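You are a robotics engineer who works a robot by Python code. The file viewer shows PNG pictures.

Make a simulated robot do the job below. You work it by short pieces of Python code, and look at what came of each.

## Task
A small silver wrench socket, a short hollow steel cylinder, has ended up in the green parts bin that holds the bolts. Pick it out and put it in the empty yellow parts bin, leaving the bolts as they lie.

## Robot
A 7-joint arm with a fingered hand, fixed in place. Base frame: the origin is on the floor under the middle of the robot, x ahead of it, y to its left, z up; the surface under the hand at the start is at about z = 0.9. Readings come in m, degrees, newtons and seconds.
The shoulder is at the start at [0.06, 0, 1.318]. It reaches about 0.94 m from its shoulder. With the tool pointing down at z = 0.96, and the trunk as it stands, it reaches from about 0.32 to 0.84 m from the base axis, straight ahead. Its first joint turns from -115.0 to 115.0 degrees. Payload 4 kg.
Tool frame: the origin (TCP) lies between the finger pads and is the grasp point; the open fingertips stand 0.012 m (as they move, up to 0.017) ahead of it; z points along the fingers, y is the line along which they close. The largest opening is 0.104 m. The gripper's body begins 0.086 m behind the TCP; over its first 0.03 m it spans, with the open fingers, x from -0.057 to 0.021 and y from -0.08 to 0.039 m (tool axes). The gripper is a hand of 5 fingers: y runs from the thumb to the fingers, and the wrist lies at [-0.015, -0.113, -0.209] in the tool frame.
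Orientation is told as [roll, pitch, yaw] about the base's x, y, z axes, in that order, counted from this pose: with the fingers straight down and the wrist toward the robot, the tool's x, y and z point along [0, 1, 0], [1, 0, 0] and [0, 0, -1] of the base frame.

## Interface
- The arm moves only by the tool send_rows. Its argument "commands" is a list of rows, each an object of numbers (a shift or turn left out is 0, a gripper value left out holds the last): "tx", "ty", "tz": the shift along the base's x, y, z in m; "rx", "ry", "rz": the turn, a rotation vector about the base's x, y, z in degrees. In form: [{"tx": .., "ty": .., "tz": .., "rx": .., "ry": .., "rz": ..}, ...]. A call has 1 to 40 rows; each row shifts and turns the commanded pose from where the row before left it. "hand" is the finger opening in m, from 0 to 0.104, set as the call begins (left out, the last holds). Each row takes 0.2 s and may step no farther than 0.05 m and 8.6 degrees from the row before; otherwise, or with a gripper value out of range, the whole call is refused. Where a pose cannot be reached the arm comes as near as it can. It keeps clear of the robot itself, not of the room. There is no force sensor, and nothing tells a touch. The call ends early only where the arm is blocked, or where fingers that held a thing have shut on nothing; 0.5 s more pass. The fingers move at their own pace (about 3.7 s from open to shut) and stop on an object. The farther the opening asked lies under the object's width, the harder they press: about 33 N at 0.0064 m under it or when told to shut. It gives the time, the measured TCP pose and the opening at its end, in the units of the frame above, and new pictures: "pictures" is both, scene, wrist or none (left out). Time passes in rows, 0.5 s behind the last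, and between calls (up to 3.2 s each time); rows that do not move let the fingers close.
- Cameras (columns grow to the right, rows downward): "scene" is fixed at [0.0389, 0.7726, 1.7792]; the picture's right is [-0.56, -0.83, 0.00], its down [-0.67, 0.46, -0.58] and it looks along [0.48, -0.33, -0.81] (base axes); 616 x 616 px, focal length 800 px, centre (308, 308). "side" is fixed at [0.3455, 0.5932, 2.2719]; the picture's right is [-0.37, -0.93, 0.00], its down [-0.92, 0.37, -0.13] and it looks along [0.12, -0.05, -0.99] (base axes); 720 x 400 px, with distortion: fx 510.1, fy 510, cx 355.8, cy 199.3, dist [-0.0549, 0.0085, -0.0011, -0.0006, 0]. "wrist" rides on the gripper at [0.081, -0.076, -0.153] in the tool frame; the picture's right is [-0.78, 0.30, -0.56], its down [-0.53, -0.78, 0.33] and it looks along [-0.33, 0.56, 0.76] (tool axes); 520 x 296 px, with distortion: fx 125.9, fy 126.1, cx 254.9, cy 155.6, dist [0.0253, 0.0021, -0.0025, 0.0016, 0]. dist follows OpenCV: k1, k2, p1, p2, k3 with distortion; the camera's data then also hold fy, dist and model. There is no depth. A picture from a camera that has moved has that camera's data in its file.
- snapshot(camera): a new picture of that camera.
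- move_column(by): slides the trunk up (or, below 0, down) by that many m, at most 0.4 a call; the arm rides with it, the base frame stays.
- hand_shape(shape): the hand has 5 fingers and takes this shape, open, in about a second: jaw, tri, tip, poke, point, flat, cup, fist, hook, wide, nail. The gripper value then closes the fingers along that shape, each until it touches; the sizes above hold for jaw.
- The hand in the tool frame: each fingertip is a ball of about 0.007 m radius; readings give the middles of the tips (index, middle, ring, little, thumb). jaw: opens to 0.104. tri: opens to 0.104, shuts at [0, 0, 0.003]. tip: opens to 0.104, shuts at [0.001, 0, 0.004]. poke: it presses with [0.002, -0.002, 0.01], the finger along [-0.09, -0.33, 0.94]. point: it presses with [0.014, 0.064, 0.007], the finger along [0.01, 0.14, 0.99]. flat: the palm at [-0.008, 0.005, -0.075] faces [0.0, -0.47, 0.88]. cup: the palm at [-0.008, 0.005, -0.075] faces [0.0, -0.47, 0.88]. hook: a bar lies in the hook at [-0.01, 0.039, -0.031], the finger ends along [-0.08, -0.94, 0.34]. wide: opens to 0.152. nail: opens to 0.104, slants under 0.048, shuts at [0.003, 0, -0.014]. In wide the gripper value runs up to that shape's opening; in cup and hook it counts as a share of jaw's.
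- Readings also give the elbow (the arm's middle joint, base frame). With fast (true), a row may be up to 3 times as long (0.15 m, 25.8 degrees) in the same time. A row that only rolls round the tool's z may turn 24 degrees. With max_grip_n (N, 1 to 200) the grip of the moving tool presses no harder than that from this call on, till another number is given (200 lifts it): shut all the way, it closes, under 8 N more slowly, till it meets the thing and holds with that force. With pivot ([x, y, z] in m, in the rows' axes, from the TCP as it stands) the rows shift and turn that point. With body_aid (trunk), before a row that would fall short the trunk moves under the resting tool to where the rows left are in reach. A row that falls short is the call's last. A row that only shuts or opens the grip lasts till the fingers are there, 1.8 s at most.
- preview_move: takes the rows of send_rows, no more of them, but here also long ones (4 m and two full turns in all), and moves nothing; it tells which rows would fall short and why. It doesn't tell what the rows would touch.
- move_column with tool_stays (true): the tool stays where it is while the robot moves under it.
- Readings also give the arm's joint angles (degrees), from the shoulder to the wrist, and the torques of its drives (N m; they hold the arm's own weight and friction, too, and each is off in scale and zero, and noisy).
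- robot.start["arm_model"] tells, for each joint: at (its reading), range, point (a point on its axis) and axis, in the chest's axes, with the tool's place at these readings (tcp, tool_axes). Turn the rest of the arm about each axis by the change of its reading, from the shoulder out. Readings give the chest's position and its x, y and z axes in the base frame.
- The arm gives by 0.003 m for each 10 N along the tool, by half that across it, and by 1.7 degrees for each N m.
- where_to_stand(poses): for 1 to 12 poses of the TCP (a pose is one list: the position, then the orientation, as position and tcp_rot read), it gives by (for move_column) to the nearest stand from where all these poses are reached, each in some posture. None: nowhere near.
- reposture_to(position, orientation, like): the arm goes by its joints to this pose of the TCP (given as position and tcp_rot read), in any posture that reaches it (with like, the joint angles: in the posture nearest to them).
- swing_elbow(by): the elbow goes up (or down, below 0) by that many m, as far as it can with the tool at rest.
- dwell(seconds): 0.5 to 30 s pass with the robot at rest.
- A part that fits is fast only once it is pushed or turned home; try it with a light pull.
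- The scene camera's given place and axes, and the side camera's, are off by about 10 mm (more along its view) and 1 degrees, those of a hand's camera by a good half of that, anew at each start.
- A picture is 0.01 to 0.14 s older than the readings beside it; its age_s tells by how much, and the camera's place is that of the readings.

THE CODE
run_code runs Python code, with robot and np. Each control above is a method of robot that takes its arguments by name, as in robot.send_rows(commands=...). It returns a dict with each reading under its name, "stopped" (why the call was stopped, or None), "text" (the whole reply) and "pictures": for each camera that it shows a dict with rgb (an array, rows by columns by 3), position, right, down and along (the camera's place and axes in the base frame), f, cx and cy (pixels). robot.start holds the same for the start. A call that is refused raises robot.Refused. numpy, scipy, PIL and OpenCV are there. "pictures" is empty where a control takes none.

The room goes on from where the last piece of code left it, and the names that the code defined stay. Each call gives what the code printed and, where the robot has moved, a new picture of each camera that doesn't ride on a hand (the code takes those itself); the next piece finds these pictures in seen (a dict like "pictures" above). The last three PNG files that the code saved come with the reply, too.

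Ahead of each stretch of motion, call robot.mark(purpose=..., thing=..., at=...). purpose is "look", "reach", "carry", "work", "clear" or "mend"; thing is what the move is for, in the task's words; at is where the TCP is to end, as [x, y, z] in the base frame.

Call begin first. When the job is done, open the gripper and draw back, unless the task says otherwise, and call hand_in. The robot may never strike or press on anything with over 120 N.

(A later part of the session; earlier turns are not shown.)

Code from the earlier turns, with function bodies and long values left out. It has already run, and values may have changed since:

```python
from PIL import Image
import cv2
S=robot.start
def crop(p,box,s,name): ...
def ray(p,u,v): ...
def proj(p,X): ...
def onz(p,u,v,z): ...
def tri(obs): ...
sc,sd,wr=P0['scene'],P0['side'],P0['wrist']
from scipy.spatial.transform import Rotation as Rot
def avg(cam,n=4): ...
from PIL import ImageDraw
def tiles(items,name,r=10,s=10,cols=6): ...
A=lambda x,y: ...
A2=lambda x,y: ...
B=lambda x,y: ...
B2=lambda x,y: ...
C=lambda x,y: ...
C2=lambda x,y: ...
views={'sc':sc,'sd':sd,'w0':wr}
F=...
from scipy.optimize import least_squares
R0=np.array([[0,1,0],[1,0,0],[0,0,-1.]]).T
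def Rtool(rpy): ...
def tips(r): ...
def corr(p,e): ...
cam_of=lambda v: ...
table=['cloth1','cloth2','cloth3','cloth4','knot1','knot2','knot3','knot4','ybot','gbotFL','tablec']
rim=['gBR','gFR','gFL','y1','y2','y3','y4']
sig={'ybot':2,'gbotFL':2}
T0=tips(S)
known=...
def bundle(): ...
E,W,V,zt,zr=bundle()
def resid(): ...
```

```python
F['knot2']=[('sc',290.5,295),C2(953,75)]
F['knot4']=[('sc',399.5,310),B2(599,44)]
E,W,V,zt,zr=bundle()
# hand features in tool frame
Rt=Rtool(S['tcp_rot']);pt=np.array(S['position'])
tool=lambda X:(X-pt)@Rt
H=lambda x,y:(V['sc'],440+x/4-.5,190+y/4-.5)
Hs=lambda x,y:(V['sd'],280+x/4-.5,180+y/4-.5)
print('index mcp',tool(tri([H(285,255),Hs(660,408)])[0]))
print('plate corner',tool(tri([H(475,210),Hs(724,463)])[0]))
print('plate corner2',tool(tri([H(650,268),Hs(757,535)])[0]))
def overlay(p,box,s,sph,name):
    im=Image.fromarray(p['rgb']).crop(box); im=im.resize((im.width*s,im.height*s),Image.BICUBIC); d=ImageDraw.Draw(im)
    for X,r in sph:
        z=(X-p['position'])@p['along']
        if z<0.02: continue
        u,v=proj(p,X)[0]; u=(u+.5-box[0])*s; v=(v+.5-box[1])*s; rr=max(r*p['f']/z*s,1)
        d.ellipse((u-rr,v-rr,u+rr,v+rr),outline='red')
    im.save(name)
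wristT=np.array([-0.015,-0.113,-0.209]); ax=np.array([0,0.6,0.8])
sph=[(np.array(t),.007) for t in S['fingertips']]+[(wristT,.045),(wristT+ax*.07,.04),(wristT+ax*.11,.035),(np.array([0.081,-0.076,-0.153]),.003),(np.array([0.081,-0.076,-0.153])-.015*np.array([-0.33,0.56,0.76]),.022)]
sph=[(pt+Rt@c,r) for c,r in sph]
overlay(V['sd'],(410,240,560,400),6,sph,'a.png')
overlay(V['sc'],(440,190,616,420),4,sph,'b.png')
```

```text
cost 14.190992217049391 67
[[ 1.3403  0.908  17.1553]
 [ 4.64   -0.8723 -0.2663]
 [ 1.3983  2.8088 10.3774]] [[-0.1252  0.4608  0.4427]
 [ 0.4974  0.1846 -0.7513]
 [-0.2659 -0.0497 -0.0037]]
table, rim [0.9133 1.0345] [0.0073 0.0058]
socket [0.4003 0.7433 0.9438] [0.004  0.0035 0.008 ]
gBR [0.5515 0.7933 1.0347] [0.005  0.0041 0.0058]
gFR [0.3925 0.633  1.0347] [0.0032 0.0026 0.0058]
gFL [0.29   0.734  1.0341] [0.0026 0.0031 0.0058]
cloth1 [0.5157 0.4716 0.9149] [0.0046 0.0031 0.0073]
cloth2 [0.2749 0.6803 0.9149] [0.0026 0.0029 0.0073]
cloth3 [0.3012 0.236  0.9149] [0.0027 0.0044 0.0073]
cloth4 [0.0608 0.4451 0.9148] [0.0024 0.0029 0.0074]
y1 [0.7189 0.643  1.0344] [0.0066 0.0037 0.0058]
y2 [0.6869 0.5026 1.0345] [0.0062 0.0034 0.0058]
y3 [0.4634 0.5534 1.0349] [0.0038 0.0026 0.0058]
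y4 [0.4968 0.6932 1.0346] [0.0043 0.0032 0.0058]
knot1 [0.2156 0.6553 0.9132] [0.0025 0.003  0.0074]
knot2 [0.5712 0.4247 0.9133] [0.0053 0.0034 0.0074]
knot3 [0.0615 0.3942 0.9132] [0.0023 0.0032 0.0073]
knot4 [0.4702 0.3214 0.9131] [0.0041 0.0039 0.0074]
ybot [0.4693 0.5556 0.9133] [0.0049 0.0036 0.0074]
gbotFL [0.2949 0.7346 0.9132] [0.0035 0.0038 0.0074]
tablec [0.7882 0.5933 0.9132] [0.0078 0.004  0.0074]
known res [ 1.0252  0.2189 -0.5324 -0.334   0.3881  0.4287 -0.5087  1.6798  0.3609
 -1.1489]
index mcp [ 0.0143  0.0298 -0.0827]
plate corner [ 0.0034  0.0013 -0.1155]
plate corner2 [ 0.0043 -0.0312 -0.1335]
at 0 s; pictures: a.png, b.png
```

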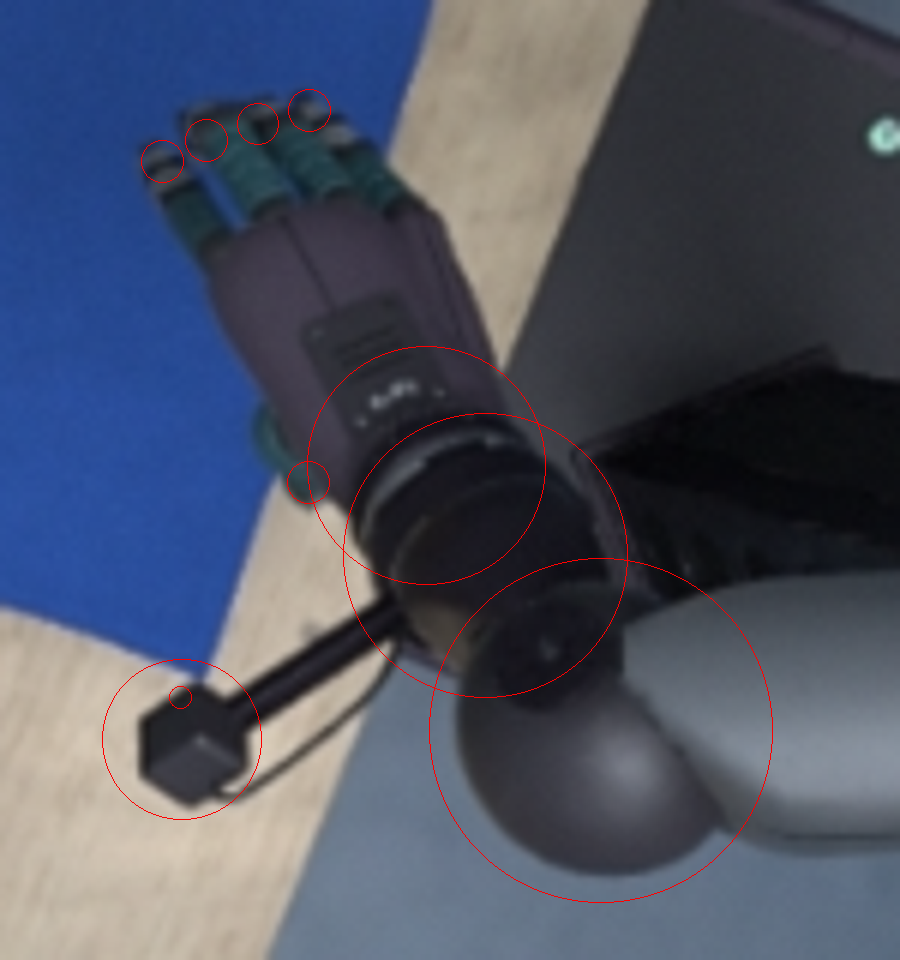

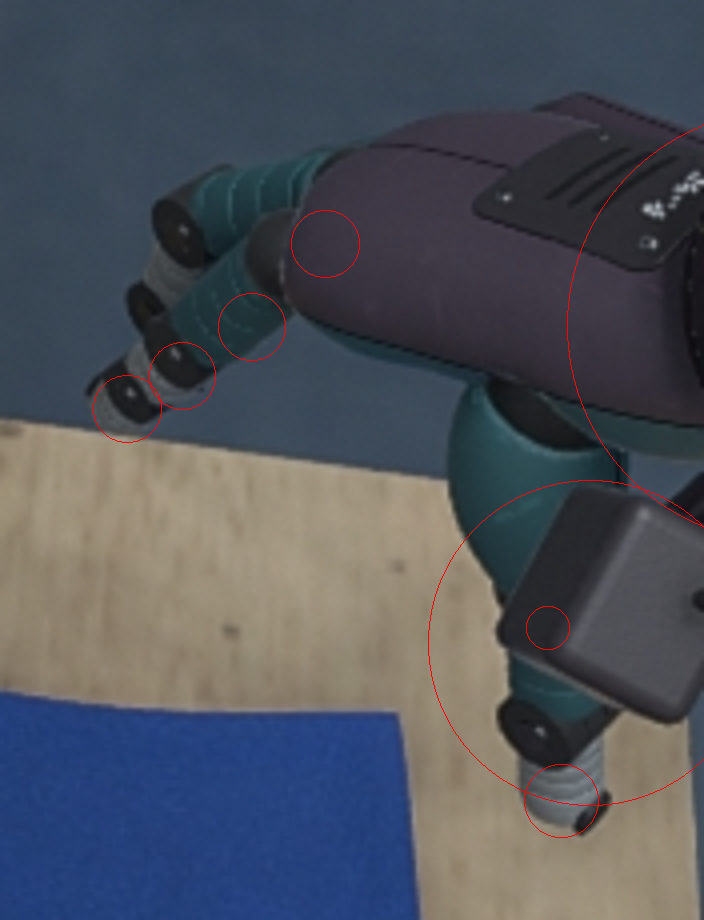

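```python
def caps(a,b,r1,r2,n): return [(np.array(a)+(np.array(b)-np.array(a))*t,r1+(r2-r1)*t) for t in np.linspace(0,1,n)]
def handmodel(op=0.036):
    h=op/2+.007; s=[]
    s+=caps(wristT,wristT+ax*.07,.045,.038,4)+caps(wristT+ax*.08,wristT+ax*.11,.036,.034,3)
    for x in (0.006,-0.010,-0.026,-0.042):
        s+=caps((x,0.024,-0.083),(-0.015+(x+.018)*.8,-0.045,-0.115),.016,.018,6)
        s+=caps((x,0.024,-0.08),(x,0.042 if x>0 else .034,-0.04),.012,.010,4)
    s+=caps((0.008,.042,-.04),(0.004,h,.004),.01,.007,5)
    s+=caps((0.004,-.035,-.09),(0.002,-.042,-.045),.02,.012,4)+caps((0.002,-.042,-.045),(0,-h,.003),.012,.008,5)
    cc=np.array([0.081,-0.076,-0.153])-.013*np.array([-0.33,0.56,0.76])
    s+=[(cc,.02)]+caps(cc,wristT+ax*.05,.008,.008,6)
    return np.array([c for c,r in s]),np.array([r for c,r in s])
HC,HR=handmodel()
def binboxes(c,ang,L=0.227,Wd=0.146,zt=0.913,zr=1.035):
    # local x points to the low front
    t=.004;hl,hw=L/2,Wd/2
    b=[((-hl,hw-t,zt),(hl,hw,zr)),((-hl,-hw,zt),(hl,-hw+t,zr)),((-hl,-hw,zt),(-hl+t,hw,zr)),((-hl,-hw,zr-.025),(-hl+.012,hw,zr)),
       ((hl-.007,-hw,zt),(hl,hw,zt+.066)),((hl-t,hw-.014,zt),(hl,hw,zr)),((hl-t,-hw,zt),(hl,-hw+.014,zr))]
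    return np.array(c),Rot.from_euler('z',ang,degrees=True).as_matrix(),np.array(b)
def mkbins():
    gc=(W['gBR']+W['gFL'])/2; d=W['gFR']-W['gBR']; ga=np.degrees(np.arctan2(d[1],d[0]))
    yc=(W['y1']+W['y2']+W['y3']+W['y4'])/4; d=W['y1']+W['y2']-W['y3']-W['y4']; ya=np.degrees(np.arctan2(d[1],d[0]))
    L=np.linalg.norm(d)/2+.002; Wd=np.linalg.norm(W['y1']-W['y2']+W['y4']-W['y3'])/2+.002
    print(gc,ga,yc,ya,L,Wd)
    return binboxes([*gc[:2],0],ga,L,Wd,zt,zr),binboxes([*yc[:2],0],ya,L,Wd,zt,zr)
G,Y=mkbins()
def clear(p,R,bins=None,who=False):
    X=p+HC@R.T; best=(9,None)
    for c,Rb,bx in bins or (G,Y):
        L=(X-c)@Rb
        d=np.linalg.norm(np.maximum(0,np.maximum(bx[None,:,0]-L[:,None],L[:,None]-bx[None,:,1])),axis=2)-HR[:,None]
        i,j=np.unravel_index(d.argmin(),d.shape)
        if d[i,j]<best[0]: best=(d[i,j],(HC[i],j))
    return best if who else best[0]
def reach(p,R,zs=None):
    w=p+R@wristT; return np.linalg.norm((w-[0.06,0,w[2] if zs is None else zs]))
print('socket in green',(W['socket']-G[0])@G[1])
pg=np.array([*W['socket'][:2],zt+.024])
for yaw in (45,50,55,60):
  for pit in (0,-5,-8,-12,-16):
    R=Rtool([0,pit,yaw]); print(yaw,pit,round(clear(pg,R),4),round(reach(pg,R),4),round(reach(pg,R,1.17),4))
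print('yellow')
for yaw in (0,10,20,30,45,60,77):
  for pit in (-5,-10,-15):
    R=Rtool([0,pit,yaw]); best=(-9,)
    for a in np.arange(-.08,.08,.005):
      for b in np.arange(-.05,.05,.005):
        p=Y[0]+Y[1]@[a,b,zt+.024]
        if reach(p,R,1.16)<.69:
            c=clear(p,R,[Y])
            if c>best[0]: best=(round(c,4),round(a,3),round(b,3),p,round(reach(p,R,1.16),3))
    print(yaw,pit,best)
```

```text
[0.4207 0.7636 1.0344] -134.7589238279689 [0.5915 0.598  1.0346] -12.764866345568006 0.23048673233598824 0.14581632550171228
socket in green [ 0.0288 -0.0002  0.9438]
45 0 0.011 0.7068 0.7072
45 -5 0.011 0.6904 0.6913
45 -8 0.011 0.681 0.6823
45 -12 0.011 0.6691 0.6711
45 -16 0.0082 0.6579 0.661
50 0 0.0132 0.7048 0.7052
50 -5 0.0125 0.6877 0.6886
50 -8 0.0121 0.678 0.6793
50 -12 0.0079 0.6656 0.6676
50 -16 0.0036 0.6539 0.657
55 0 0.0125 0.7037 0.7041
55 -5 0.0106 0.6862 0.6871
55 -8 0.0082 0.6762 0.6775
55 -12 0.0022 0.6635 0.6655
55 -16 -0.0023 0.6515 0.6545
60 0 0.0112 0.7036 0.704
60 -5 0.0078 0.6859 0.6868
60 -8 0.0049 0.6757 0.677
60 -12 -0.0027 0.6628 0.6648
60 -16 -0.0087 0.6506 0.6537
yellow
0 -5 (np.float64(-0.002), np.float64(-0.025), np.float64(-0.01), array([0.5649, 0.5938, 0.9373]), np.float64(0.69))
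0 -10 (np.float64(-0.004), np.float64(-0.01), np.float64(-0.01), array([0.5796, 0.5905, 0.9373]), np.float64(0.686))
0 -15 (np.float64(-0.0066), np.float64(0.005), np.float64(-0.005), array([0.5953, 0.5921, 0.9373]), np.float64(0.688))
10 -5 (np.float64(0.0056), np.float64(-0.02), np.float64(0.005), array([0.5731, 0.6073, 0.9373]), np.float64(0.689))
10 -10 (np.float64(0.0046), np.float64(-0.005), np.float64(0.01), array([0.5888, 0.6089, 0.9373]), np.float64(0.688))
10 -15 (np.float64(0.0001), np.float64(0.015), np.float64(0.01), array([0.6084, 0.6045, 0.9373]), np.float64(0.685))
20 -5 (np.float64(0.0106), np.float64(-0.02), np.float64(0.015), array([0.5753, 0.6171, 0.9373]), np.float64(0.686))
20 -10 (np.float64(0.0086), np.float64(-0.005), np.float64(0.025), array([0.5922, 0.6235, 0.9373]), np.float64(0.688))
20 -15 (np.float64(0.0045), np.float64(0.01), np.float64(0.03), array([0.6079, 0.6251, 0.9373]), np.float64(0.686))
30 -5 (np.float64(0.007), np.float64(-0.03), np.float64(0.02), array([0.5667, 0.6242, 0.9373]), np.float64(0.678))
30 -10 (np.float64(0.0032), np.float64(0.02), np.float64(0.025), array([0.6165, 0.618 , 0.9373]), np.float64(0.688))
30 -15 (np.float64(-0.0025), np.float64(0.03), np.float64(0.035), array([0.6285, 0.6256, 0.9373]), np.float64(0.688))
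45 -5 (np.float64(0.0022), np.float64(-0.05), np.float64(0.02), array([0.5472, 0.6286, 0.9373]), np.float64(0.664))
45 -10 (np.float64(-0.004), np.float64(0.03), np.float64(0.025), array([0.6263, 0.6158, 0.9373]), np.float64(0.69))
45 -15 (np.float64(-0.0081), np.float64(-0.045), np.float64(0.035), array([0.5554, 0.6421, 0.9373]), np.float64(0.649))
60 -5 (np.float64(-0.0001), np.float64(-0.01), np.float64(0.02), array([0.5862, 0.6198, 0.9373]), np.float64(0.689))
60 -10 (np.float64(-0.0063), np.float64(-0.07), np.float64(0.03), array([0.5299, 0.6428, 0.9373]), np.float64(0.653))
60 -15 (np.float64(-0.0086), np.float64(0.005), np.float64(0.045), array([0.6063, 0.6408, 0.9373]), np.float64(0.688))
77 -5 (np.float64(0.0005), np.float64(-0.045), np.float64(0.02), array([0.552 , 0.6275, 0.9373]), np.float64(0.689))
77 -10 (np.float64(-0.0055), np.float64(-0.08), np.float64(0.03), array([0.5201, 0.645 , 0.9373]), np.float64(0.666))
77 -15 (np.float64(-0.0085), np.float64(-0.08), np.float64(0.045), array([0.5234, 0.6596, 0.9373]), np.float64(0.667))
at 0 s; pictures: none, as the robot has not moved
```

```python
top=W['socket']
for h in (.02,.025,.028,.03): print(h,(proj(V['sc'],top-[0,0,h])[0]+.5-[100,490])*12,(proj(V['sc'],top)[0]+.5-[100,490])*12)
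print('diam',np.linalg.norm(onz(V['sc'],100+283/12,490+440/12,top[2])-onz(V['sc'],100+483/12,490+390/12,top[2])))
def ortho(p,c,Rb,z,half=(.08,.06),res=.0002):
    a=np.arange(-half[0],half[0],res);b=np.arange(half[1],-half[1],-res)
    AA,BB=np.meshgrid(a,b); X=np.c_[AA.ravel(),BB.ravel(),np.zeros(AA.size)]@Rb.T+[c[0],c[1],z]
    uv=proj(p,X).astype(np.float32).reshape(*AA.shape,2)
    return cv2.remap(p['rgb'],uv[...,0],uv[...,1],cv2.INTER_CUBIC)
ims=[]
for k in ('sc','sd'):
    im=ortho(V[k],top,G[1],zt+.008,(.06,.06))
    for r in (.009,.02,.03): cv2.circle(im,(300,300),int(r/.0002),(255,0,0),1)
    ims.append(im)
Image.fromarray(np.hstack(ims)).save('a.png')
from scipy.optimize import differential_evolution as de
for lim in (.685,.69):
  for rr in (0.01,4,8):
    def f(x):
        R=Rtool(x[2:]);p=Y[0]+Y[1]@[x[0],x[1],zt+.026]
        return -clear(p,R,[Y])+5*max(0,reach(p,R,1.19)-lim)
    o=de(f,[(-.07,.07),(-.04,.04),(-rr,rr),(-15,0),(0,50)],seed=0,maxiter=60,tol=1e-3,polish=False)
    print(lim,rr,o.x,-o.fun,Y[0]+Y[1]@[o.x[0],o.x[1],zt+.026])
print(clear(pg,Rtool([0,-7,48]),who=True),reach(pg,Rtool([0,-7,48]),1.19))
```

```text
0.02 [425.1216 493.994 ] [385.5129 413.7926]
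0.025 [434.7905 513.5721] [385.5129 413.7926]
0.028 [440.5483 525.2307] [385.5129 413.7926]
0.03 [444.3688 532.9666] [385.5129 413.7926]
diam 0.017591595060855093
0.685 0.01 [-0.0385  0.0126 -0.0081 -0.159  28.5274] 0.012647441864713303 [0.5567 0.6188 0.9393]
0.685 4 [-0.0364  0.0088 -3.4982 -0.111  32.408 ] 0.012952228459314832 [0.558  0.6147 0.9393]
0.685 8 [-0.0322  0.0066 -6.6078 -0.5507 35.2603] 0.01298865922110091 [0.5616 0.6116 0.9393]
0.69 0.01 [-0.0337  0.0126  0.001  -0.0384 24.5008] 0.01447472724669583 [0.5614 0.6178 0.9393]
0.69 4 [-0.0305  0.0084 -3.9745 -0.2597 28.6654] 0.01460150956796926 [0.5636 0.613  0.9393]
0.69 8 [-0.0263  0.0052 -7.8889 -0.5818 32.4681] 0.014710033827360256 [0.567  0.6089 0.9393]
(np.float64(0.011772570687787157), (array([-0.042,  0.024, -0.083]), np.int64(0))) 0.6847786430407431
at 0 s; pictures: a.png
```

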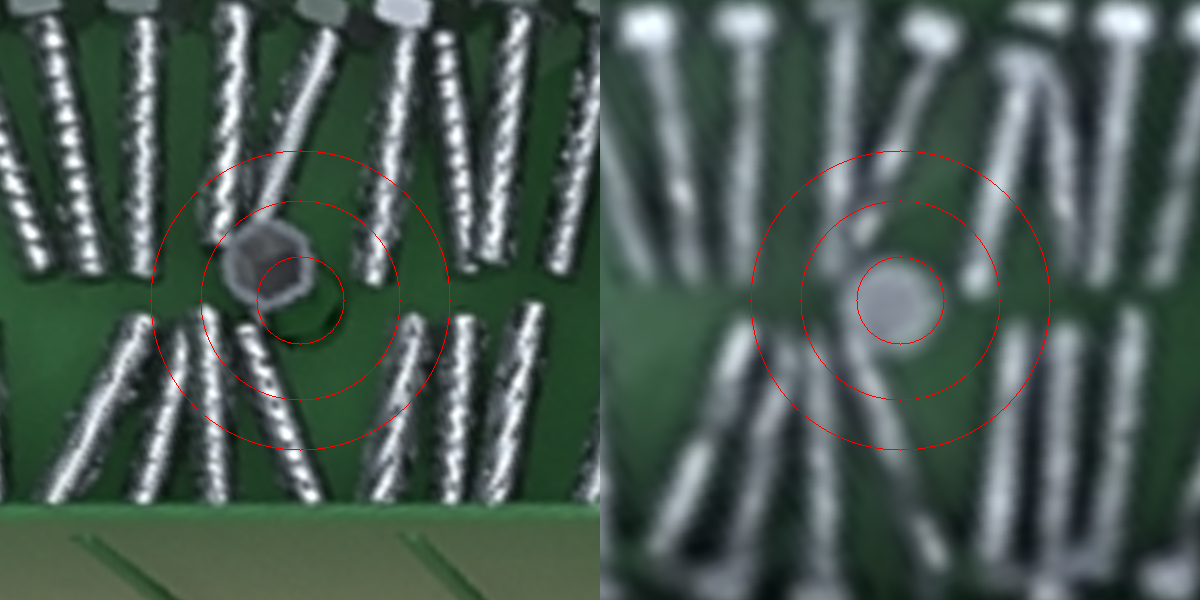

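```python
from scipy.spatial.transform import Slerp
def rows_from(poses,p0,Rs):
    rows=[]
    for p,R in poses:
        d=p-p0; rv=np.degrees(Rot.from_matrix(R@Rs.T).as_rotvec())
        rows.append(dict(zip(('tx','ty','tz','rx','ry','rz'),map(float,np.r_[d,rv])))); p0,Rs=p,R
    return rows
def ease(n): t=np.arange(1,n+1)/n; return t*t*(3-2*t)
def line(p0,Ra,p1,Rb,n):
    sl=Slerp([0,1],Rot.from_matrix([Ra,Rb])); return [(p0+(p1-p0)*s,sl(min(s,1)).as_matrix()) for s in ease(n)]
Rg=Rtool([0,-5,48]); pg=np.array([*W['socket'][:2],0.942])
pre=pg-Rg[:,2]*0.125
print(pre,reach(pg,Rg,1.18),reach(pre,Rg,1.18),min(clear(p,R) for p,R in line(pt-[0,0,.135],Rt,pre,Rg,40)))
robot.mark(purpose='reach',thing='silver wrench socket',at=[float(v) for v in pg])
r=robot.hand_shape(shape='tip'); print(r['text'])
r=robot.move_column(by=-0.135); print(r['text'])
cp,cR=np.array(r['position']),Rtool(r['tcp_rot'])
rows=rows_from(line(cp,cR,pre,Rg,13),cp,cR)
pv=robot.preview_move(commands=rows+rows_from(line(pre,Rg,pg,Rg,6),pre,Rg)); print(pv['text'])
if 'would fall short: row' not in pv['text']:
    r1=robot.send_rows(commands=rows,hand=0.034,pictures='both'); print(r1['text']); cp,cR=pre,Rg
    crop(r1['pictures']['wrist'],(0,0,520,296),3,'a.png')
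```

```text
[0.393  0.7352 1.0665] 0.6898149775461773 0.6837019712669397 0.039222283924596306
time_s: 0.9
position: [0.2334, 0.4223, 1.2339]
tcp_rot: [-0.1, 0.0, -0.1]
opening: 0.1028
shape: tip
fingertips: [[0.001, 0.058, 0.0031], [-0.0092, -0.0042, -0.0417], [-0.0249, -0.0068, -0.0515], [-0.0371, -0.0089, -0.056], [-0.0001, -0.0591, 0.0023]]
joint angles: [-88.7, 20.6, -8.5, 104.9, -41.6, 56.1, 105.3]
joint torques: [0.14, -13.53, -0.32, -6.61, -0.56, 0.15, -0.01]
elbow: [0.0637, 0.1215, 1.6453]
trunk travel left (down, up): [-0.898, 0.092]
chest position: [-0.0004, 0.0027, 1.3171]
chest axes: [[1.0, 0.0, -0.0002], [0.0, 1.0, -0.0019], [0.0002, 0.0019, 1.0]]
time_s: 3.0
position: [0.2327, 0.4208, 1.101]
tcp_rot: [-0.1, 0.0, -0.1]
opening: 0.1039
shape: tip
fingertips: [[0.0012, 0.0585, 0.0024], [-0.0087, -0.0044, -0.0466], [-0.025, -0.007, -0.0551], [-0.0359, -0.0073, -0.0619], [0.0, -0.0598, 0.0025]]
joint angles: [-88.9, 20.4, -8.7, 104.8, -41.5, 56.3, 105.1]
joint torques: [-0.61, -13.41, -0.68, -6.77, -0.54, 0.17, 0.02]
elbow: [0.0624, 0.1213, 1.5076]
trunk travel left (down, up): [-0.763, 0.227]
chest position: [-0.0005, 0.0016, 1.1811]
chest axes: [[1.0, 0.0, -0.0002], [0.0, 1.0, -0.0019], [0.0002, 0.0019, 1.0]]
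every row is in reach
fingertips at the last pose, as now bent (base frame): [[0.438, 0.785, 0.943], [0.401, 0.729, 0.986], [0.411, 0.716, 0.994], [0.418, 0.707, 1.001], [0.36, 0.697, 0.933]]
time_s: 6.7
position: [0.3919, 0.732, 1.0638]
tcp_rot: [0.2, -4.8, 48.1]
opening: 0.0329
shape: tip
fingertips: [[0.0003, 0.0238, 0.0041], [-0.0087, -0.0044, -0.0466], [-0.025, -0.007, -0.0551], [-0.0381, -0.0071, -0.0606], [-0.0002, -0.0245, 0.0029]]
joint angles: [-64.2, 68.9, 13.9, 29.1, -34.3, 45.1, 32.9]
joint torques: [0.21, -27.48, 0.69, -8.06, -0.3, -0.79, 0.03]
elbow: [0.2032, 0.295, 1.3127]
joints allow a turn about the tool's z of: [20.0, -40.0]
trunk travel left (down, up): [-0.763, 0.227]
chest position: [0.0013, 0.0032, 1.1833]
chest axes: [[1.0, 0.0, -0.0009], [0.0, 1.0, -0.0029], [0.0009, 0.0029, 1.0]]
at 7 s; pictures: scene, side, a.png
```

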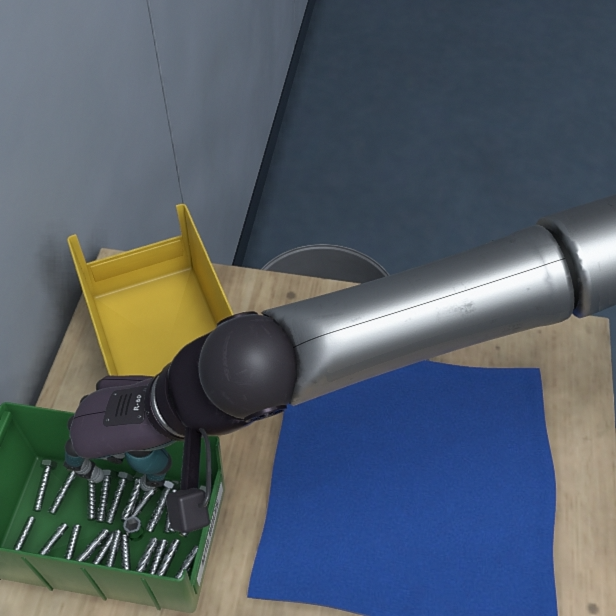

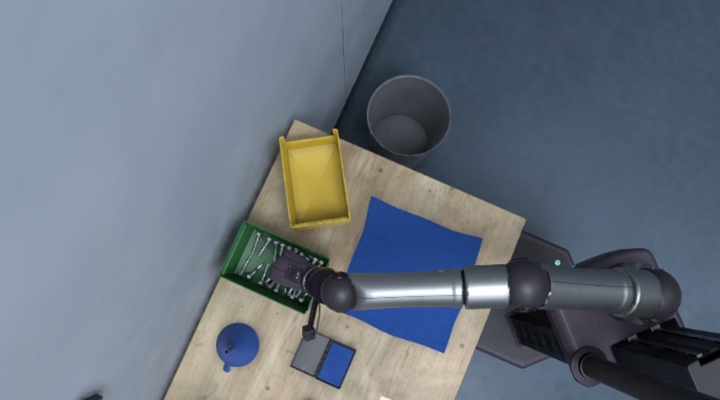

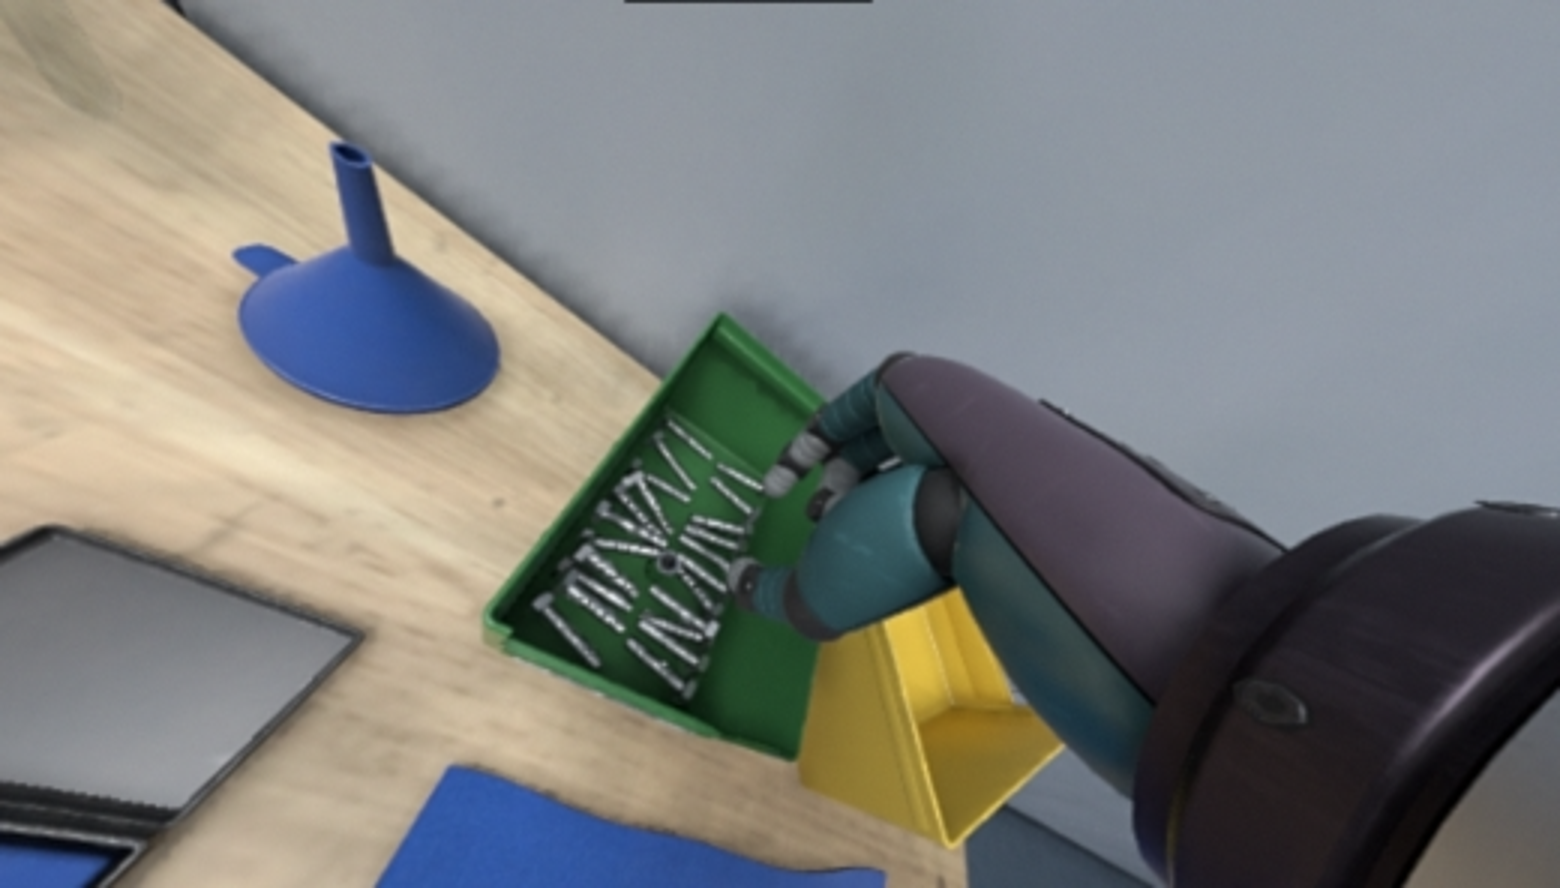

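```python
q=robot.snapshot(camera='wrist'); print(q.keys(), q['text'])
w1=avg('wrist'); sc1=avg('scene'); sd1=avg('side')
print(w1['position'],r1['pictures']['wrist']['position'],w1['along'],r1['pictures']['wrist']['along'])
views['w1']=w1
v=corr(w1,E[2])
tiles([(k,w1,*proj(v,W[k])[0]) for k in ('socket','gFL','gFR','cloth1','cloth2','y3','y2','knot1','ybot')],'a.png',r=10,s=14,cols=5)
print({k:proj(v,W[k])[0] for k in ('socket','gFL','gFR','cloth1','cloth2','y3','y2','knot1','ybot')})
T1=tips(r1)
overlay(corr(sc1,E[0]),(50,370,230,560),6,[(t,.007) for t in T1[[0,4]]],'b.png')
overlay(v,(190,120,330,230),8,[(t,.007) for t in T1[[0,4]]],'c.png')
```

```text
dict_keys(['stopped', 'text', 'taken', 'pictures']) taken
[0.2729 0.72   1.2105] [0.2729 0.72   1.2105] [ 0.66    0.2387 -0.7124] [ 0.66    0.2387 -0.7124]
{'socket': array([223.0897, 187.4937]), 'gFL': array([161.7481, 206.9447]), 'gFR': array([266.3092, 253.7389]), 'cloth1': array([294.589 , 290.5303]), 'cloth2': array([149.5826, 256.2027]), 'y3': array([316.2565, 283.4113]), 'y2': array([362.1858, 240.8636]), 'knot1': array([ 77.1411, 320.3312]), 'ybot': array([267.4922, 262.1728])}
at 7 s; pictures: a.png, b.png, c.png
```

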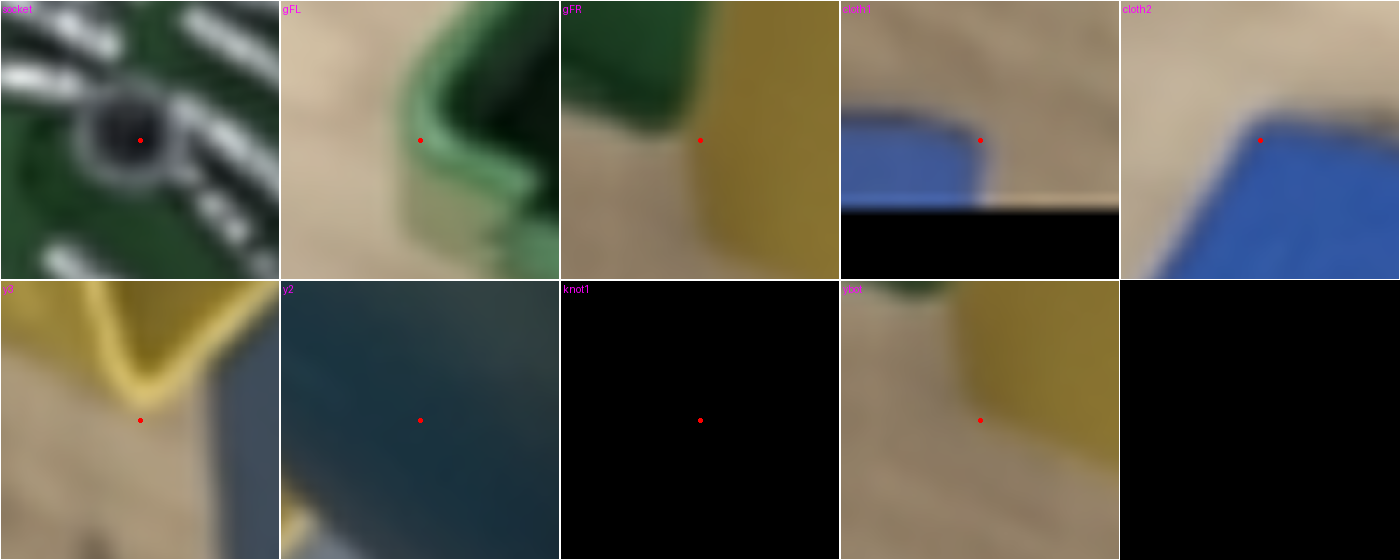

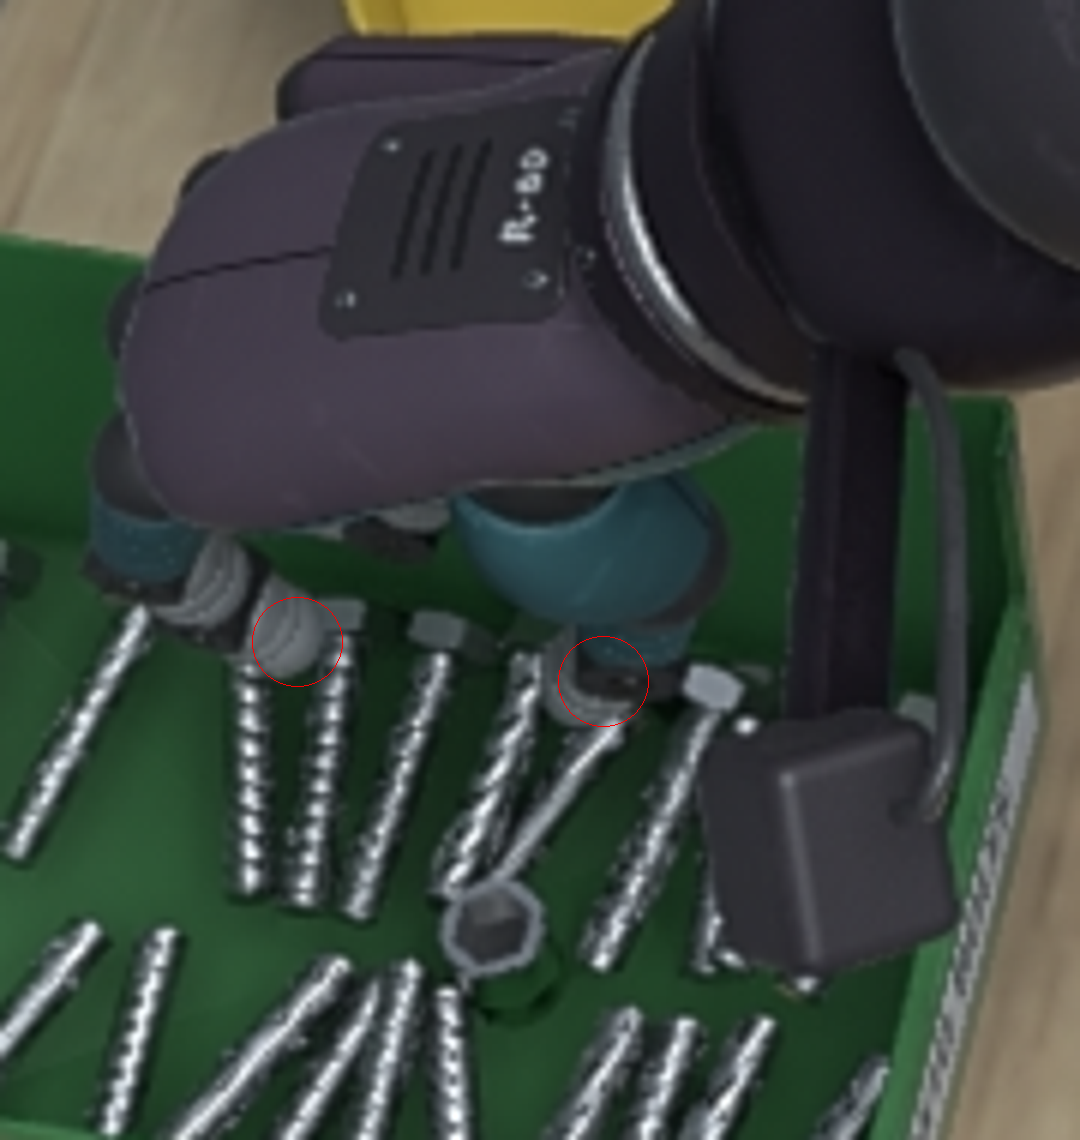

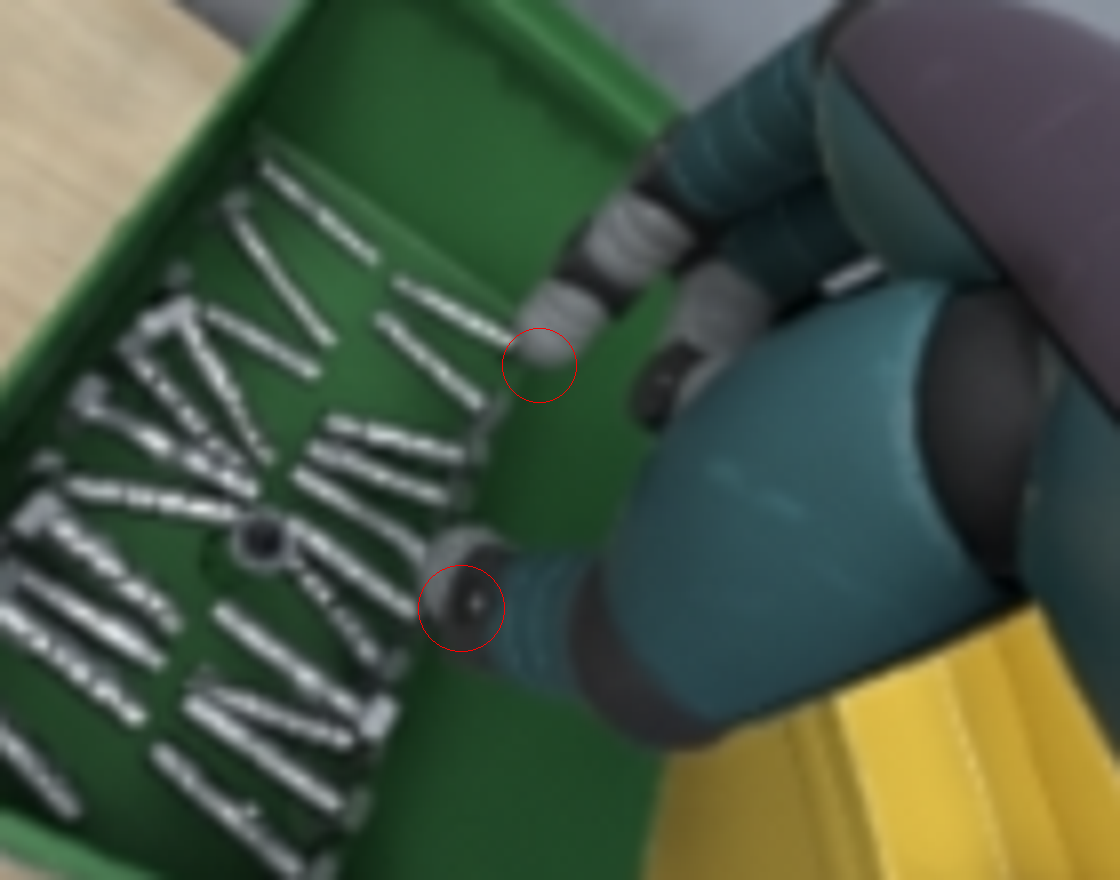

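```python
for k,uv in dict(socket=(222.4,187.1),gFL=(161.3,207.4),gFR=(264.6,252.8),cloth1=(295.3,289.6),cloth2=(149.0,254.4),y3=(316.4,282.2),ybot=(266.9,261.1)).items():
    F[k].append(('w1',*uv))
F['knot5']=[B(335,1018),C(154,503),('w1',499/3-.5,502/3-.5)]; table.append('knot5')
F['gBL']=[B(50,828),('w1',722/3-.5,314/3-.5)]; rim.append('gBL')
s6=lambda x,y:('sc',50+x/6-.5,370+y/6-.5); w8=lambda x,y:('w1',190+x/8-.5,120+y/8-.5)
F['bt1']=[s6(597,962),w8(220,608)]
F['bt2']=[s6(358,912),w8(298,471)]
F['bt3']=[s6(630,1014),w8(178,625)]
F['bt4']=[s6(686,1024),w8(160,660)]
F['bt5']=[s6(765,1022),w8(141,719)]
F['bt6']=[s6(411,966),w8(254,492)]
F['bt7']=[s6(448,992),w8(232,514)]
F['bt8']=[s6(15,852),w8(380,317)]
F['bt9']=[s6(250,888),w8(331,421)]
for i in range(1,10): sig['bt%d'%i]=1.
known=[(T0[0],('sc',440+115/4,190+405/4),2.5),(T0[4],('sc',440+566/4,190+795/4),3),(T0[0],B2(626,345),1.5),
       (T1[0],s6(289,641),.7),(T1[4],s6(586,683),.7),(T1[0],w8(550,331),.5),(T1[4],w8(464,568),.5)]
E,W,V,zt,zr=bundle(); resid(); G,Y=mkbins()
```

```text
cost 29.978272139872935 100
[[ 2.0158  0.6456 18.8841]
 [ 3.9155 -0.8043 -1.1182]
 [ 0.4003  9.5107 15.2714]] [[-0.2315  0.6104  0.6612]
 [ 0.6118  0.3663 -0.4694]
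 [-0.236   0.0356  0.4019]]
table, rim [0.9031 1.0262] [0.0036 0.0028]
socket [0.4032 0.7411 0.9335] [0.0024 0.0008 0.005 ]
gBR [0.5554 0.7908 1.0265] [0.0024 0.001  0.0029]
gFR [0.394  0.6298 1.026 ] [0.0017 0.0007 0.0029]
gFL [0.2914 0.7316 1.0259] [0.0013 0.0006 0.0029]
cloth1 [0.5183 0.4664 0.9049] [0.0026 0.0015 0.0036]
cloth2 [0.2762 0.6785 0.9046] [0.0013 0.0007 0.0036]
cloth3 [0.3004 0.2297 0.9047] [0.0021 0.0024 0.0037]
cloth4 [0.0589 0.4421 0.9046] [0.0014 0.0016 0.0037]
y1 [0.7234 0.6384 1.0261] [0.0033 0.0013 0.003 ]
y2 [0.6904 0.497  1.0262] [0.0032 0.0016 0.003 ]
y3 [0.4655 0.5492 1.0268] [0.002  0.0011 0.0028]
y4 [0.4999 0.69   1.0262] [0.0022 0.0008 0.0029]
knot1 [0.2161 0.6533 0.903 ] [0.0016 0.0013 0.0037]
knot2 [0.5738 0.4189 0.9031] [0.0031 0.0019 0.0037]
knot3 [0.0592 0.3904 0.9031] [0.0014 0.0017 0.0037]
knot4 [0.4714 0.3151 0.9029] [0.0026 0.0022 0.0037]
ybot [0.4717 0.5516 0.9031] [0.0033 0.0023 0.0037]
gbotFL [0.2965 0.7329 0.903 ] [0.0024 0.0019 0.0037]
tablec [0.7934 0.588  0.903 ] [0.0041 0.0017 0.0037]
knot5 [0.315  0.814  0.9029] [0.0016 0.0013 0.0037]
gBL [0.452  0.8919 1.0261] [0.0023 0.0017 0.0029]
bt1 [0.3926 0.7284 0.9195] [0.0107 0.0013 0.0261]
bt2 [0.4262 0.7593 0.9186] [0.0072 0.0012 0.0154]
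bt3 [0.3816 0.7281 0.9172] [0.0096 0.0012 0.0245]
bt4 [0.3741 0.7209 0.9181] [0.0097 0.0014 0.0256]
bt5 [0.3666 0.7091 0.9171] [0.0096 0.0018 0.0265]
bt6 [0.4107 0.7562 0.9206] [0.0071 0.0012 0.016 ]
bt7 [0.4059 0.7528 0.9129] [0.0076 0.0012 0.0175]
bt8 [0.4754 0.8055 0.9129] [0.006  0.0016 0.011 ]
bt9 [0.4439 0.7733 0.9139] [0.0067 0.0013 0.0136]
known res [-0.0175 -0.5056 -1.255  -0.3398 -0.2979  0.769  -1.8343  0.2748  0.608
 -0.5972 -1.4161  0.2278  0.6084  2.2532]
socket [('sc', array([0.2, 0.1])), ('sd', array([-0.4, -0. ])), ('w1', array([ 0.2, -0.1]))]
gBR [('sc', array([-0. ,  0.1])), ('sd', array([-0. , -0.2])), ('w0', array([-0. ,  0.1]))]
gFR [('sc', array([0.1, 0.5])), ('sd', array([0.2, 0.5])), ('w0', array([0.5, 0.1])), ('w1', array([ 0.8, -0.3]))]
gFL [('sc', array([ 0.3, -0.6])), ('sd', array([0.8, 0.6])), ('w0', array([0.2, 0.1])), ('w1', array([-0.4, -1.6]))]
cloth1 [('sc', array([-0.1,  0. ])), ('sd', array([ 0.1, -0.6])), ('w0', array([-0.1, -0.3])), ('w1', array([-0.8,  0.2]))]
cloth2 [('sc', array([-0.3,  0.3])), ('sd', array([-0.4,  0.1])), ('w0', array([0.2, 0. ])), ('w1', array([0.3, 0.6]))]
cloth3 [('sc', array([-0.2,  0.2])), ('sd', array([ 0.3, -0.1])), ('w0', array([0.3, 0.2]))]
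cloth4 [('sd', array([-0.1, -0. ])), ('w0', array([0., 0.]))]
y1 [('sc', array([ 0. , -0.2])), ('sd', array([-0.1,  0.2])), ('w0', array([-0.3,  0.1]))]
y2 [('sc', array([-0.1, -0.2])), ('sd', array([-0.1,  0.4])), ('w0', array([0.1, 0.5]))]
y3 [('sc', array([0.1, 0.3])), ('sd', array([ 0.1, -0.9])), ('w0', array([ 0.1, -0.5])), ('w1', array([-0.3,  0.1]))]
y4 [('sc', array([0.2, 0. ])), ('sd', array([-0.1, -0.5])), ('w0', array([-0.5, -0.1]))]
knot1 [('sd', array([0.2, 0.1])), ('w0', array([-0. , -0.2]))]
knot2 [('sc', array([-0.,  0.])), ('w0', array([0. , 0.1]))]
knot3 [('sc', array([0. , 0.1])), ('sd', array([-0.1,  0.1])), ('w0', array([ 0.2, -0.1]))]
knot4 [('sc', array([ 0.1, -0.2])), ('sd', array([-0.2,  0.4]))]
ybot [('sc', array([-0.2, -0.3])), ('w0', array([-1.1,  0.4])), ('w1', array([0.3, 0.3]))]
gbotFL [('sc', array([ 0.1, -0.3])), ('w0', array([-0.5,  0.1]))]
tablec [('sc', array([ 0.1, -0.1])), ('sd', array([-0.2,  0.2]))]
knot5 [('sd', array([ 0.1, -0.3])), ('w0', array([-0.2, -0.4])), ('w1', array([-0. ,  0.4]))]
gBL [('sd', array([ 0.1, -0.1])), ('w1', array([-0. , -0.2]))]
bt1 [('sc', array([0.1, 0.1])), ('w1', array([ 0.2, -0.1]))]
bt2 [('sc', array([0., 0.])), ('w1', array([0., 0.]))]
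bt3 [('sc', array([0.1, 0.1])), ('w1', array([ 0.2, -0.2]))]
bt4 [('sc', array([-0., -0.])), ('w1', array([-0.,  0.]))]
bt5 [('sc', array([0., 0.])), ('w1', array([ 0., -0.]))]
bt6 [('sc', array([0.1, 0.1])), ('w1', array([ 0.3, -0. ]))]
bt7 [('sc', array([0.1, 0.1])), ('w1', array([ 0.2, -0. ]))]
bt8 [('sc', array([-0. , -0.1])), ('w1', array([-0.1, -0. ]))]
bt9 [('sc', array([-0. , -0.1])), ('w1', array([-0.3, -0. ]))]
[0.4234 0.7612 1.0262] -135.07020205444218 [0.5948 0.5937 1.0263] -13.030147345656776 0.232141843886807 0.14702636672868302
at 7 s; pictures: none, as the robot has not moved
```

```python
pg=np.array([0.4028,0.7411,0.931]); p2=pg+[0,0,.030]
cp,cR=np.array(r1['position']),Rtool(r1['tcp_rot'])
ps=line(cp,cR,p2,Rg,8)
print([round(clear(p,R),4) for p,R in ps],clear(pg,Rg,who=True),reach(pg,Rg,1.183))
r2=robot.send_rows(commands=rows_from(ps,cp,cR),pictures='wrist'); print(r2['text'])
w2=avg('wrist'); sc2=avg('scene'); sd2=avg('side'); views['w2']=w2
v=corr(w2,E[2]); T2=tips(r2)
print(w2['position'],r2['pictures']['wrist']['position'])
overlay(v,(0,0,520,296),3,[(W[k],.0005) for k in W],'a.png')
overlay(corr(sc2,E[0]),(70,420,230,580),7,[(t,.007) for t in T2[[0,4]]],'b.png')
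overlay(v,(190,120,330,230),8,[(t,.007) for t in T2[[0,4]]]+[(W['socket'],.0005)],'c.png')
```

```text
[np.float64(0.063), np.float64(0.0587), np.float64(0.0465), np.float64(0.0317), np.float64(0.0215), np.float64(0.0195), np.float64(0.0187), np.float64(0.0179)] (np.float64(0.012803730983848148), (array([-0.042,  0.024, -0.083]), np.int64(0))) 0.6896787446818605
time_s: 8.8
position: [0.4031, 0.744, 0.9622]
tcp_rot: [-0.2, -5.2, 48.1]
opening: 0.0329
shape: tip
fingertips: [[0.0003, 0.0238, 0.0041], [-0.0087, -0.0044, -0.0466], [-0.025, -0.007, -0.0551], [-0.0381, -0.0071, -0.0606], [-0.0002, -0.0245, 0.0029]]
joint angles: [-65.0, 80.4, 11.5, 23.1, -34.9, 39.1, 34.6]
joint torques: [-0.58, -27.61, 0.1, -8.22, -0.36, -0.77, 0.04]
elbow: [0.2054, 0.3126, 1.2417]
joints allow a turn about the tool's z of: [10.0, -30.0]
trunk travel left (down, up): [-0.763, 0.227]
chest position: [0.0014, 0.0034, 1.1833]
chest axes: [[1.0, 0.0, -0.0011], [0.0, 1.0, -0.003], [0.0011, 0.003, 1.0]]
[0.2817 0.7309 1.1069] [0.2817 0.7309 1.1069]
at 9 s; pictures: scene, side, a.png, b.png, c.png
```

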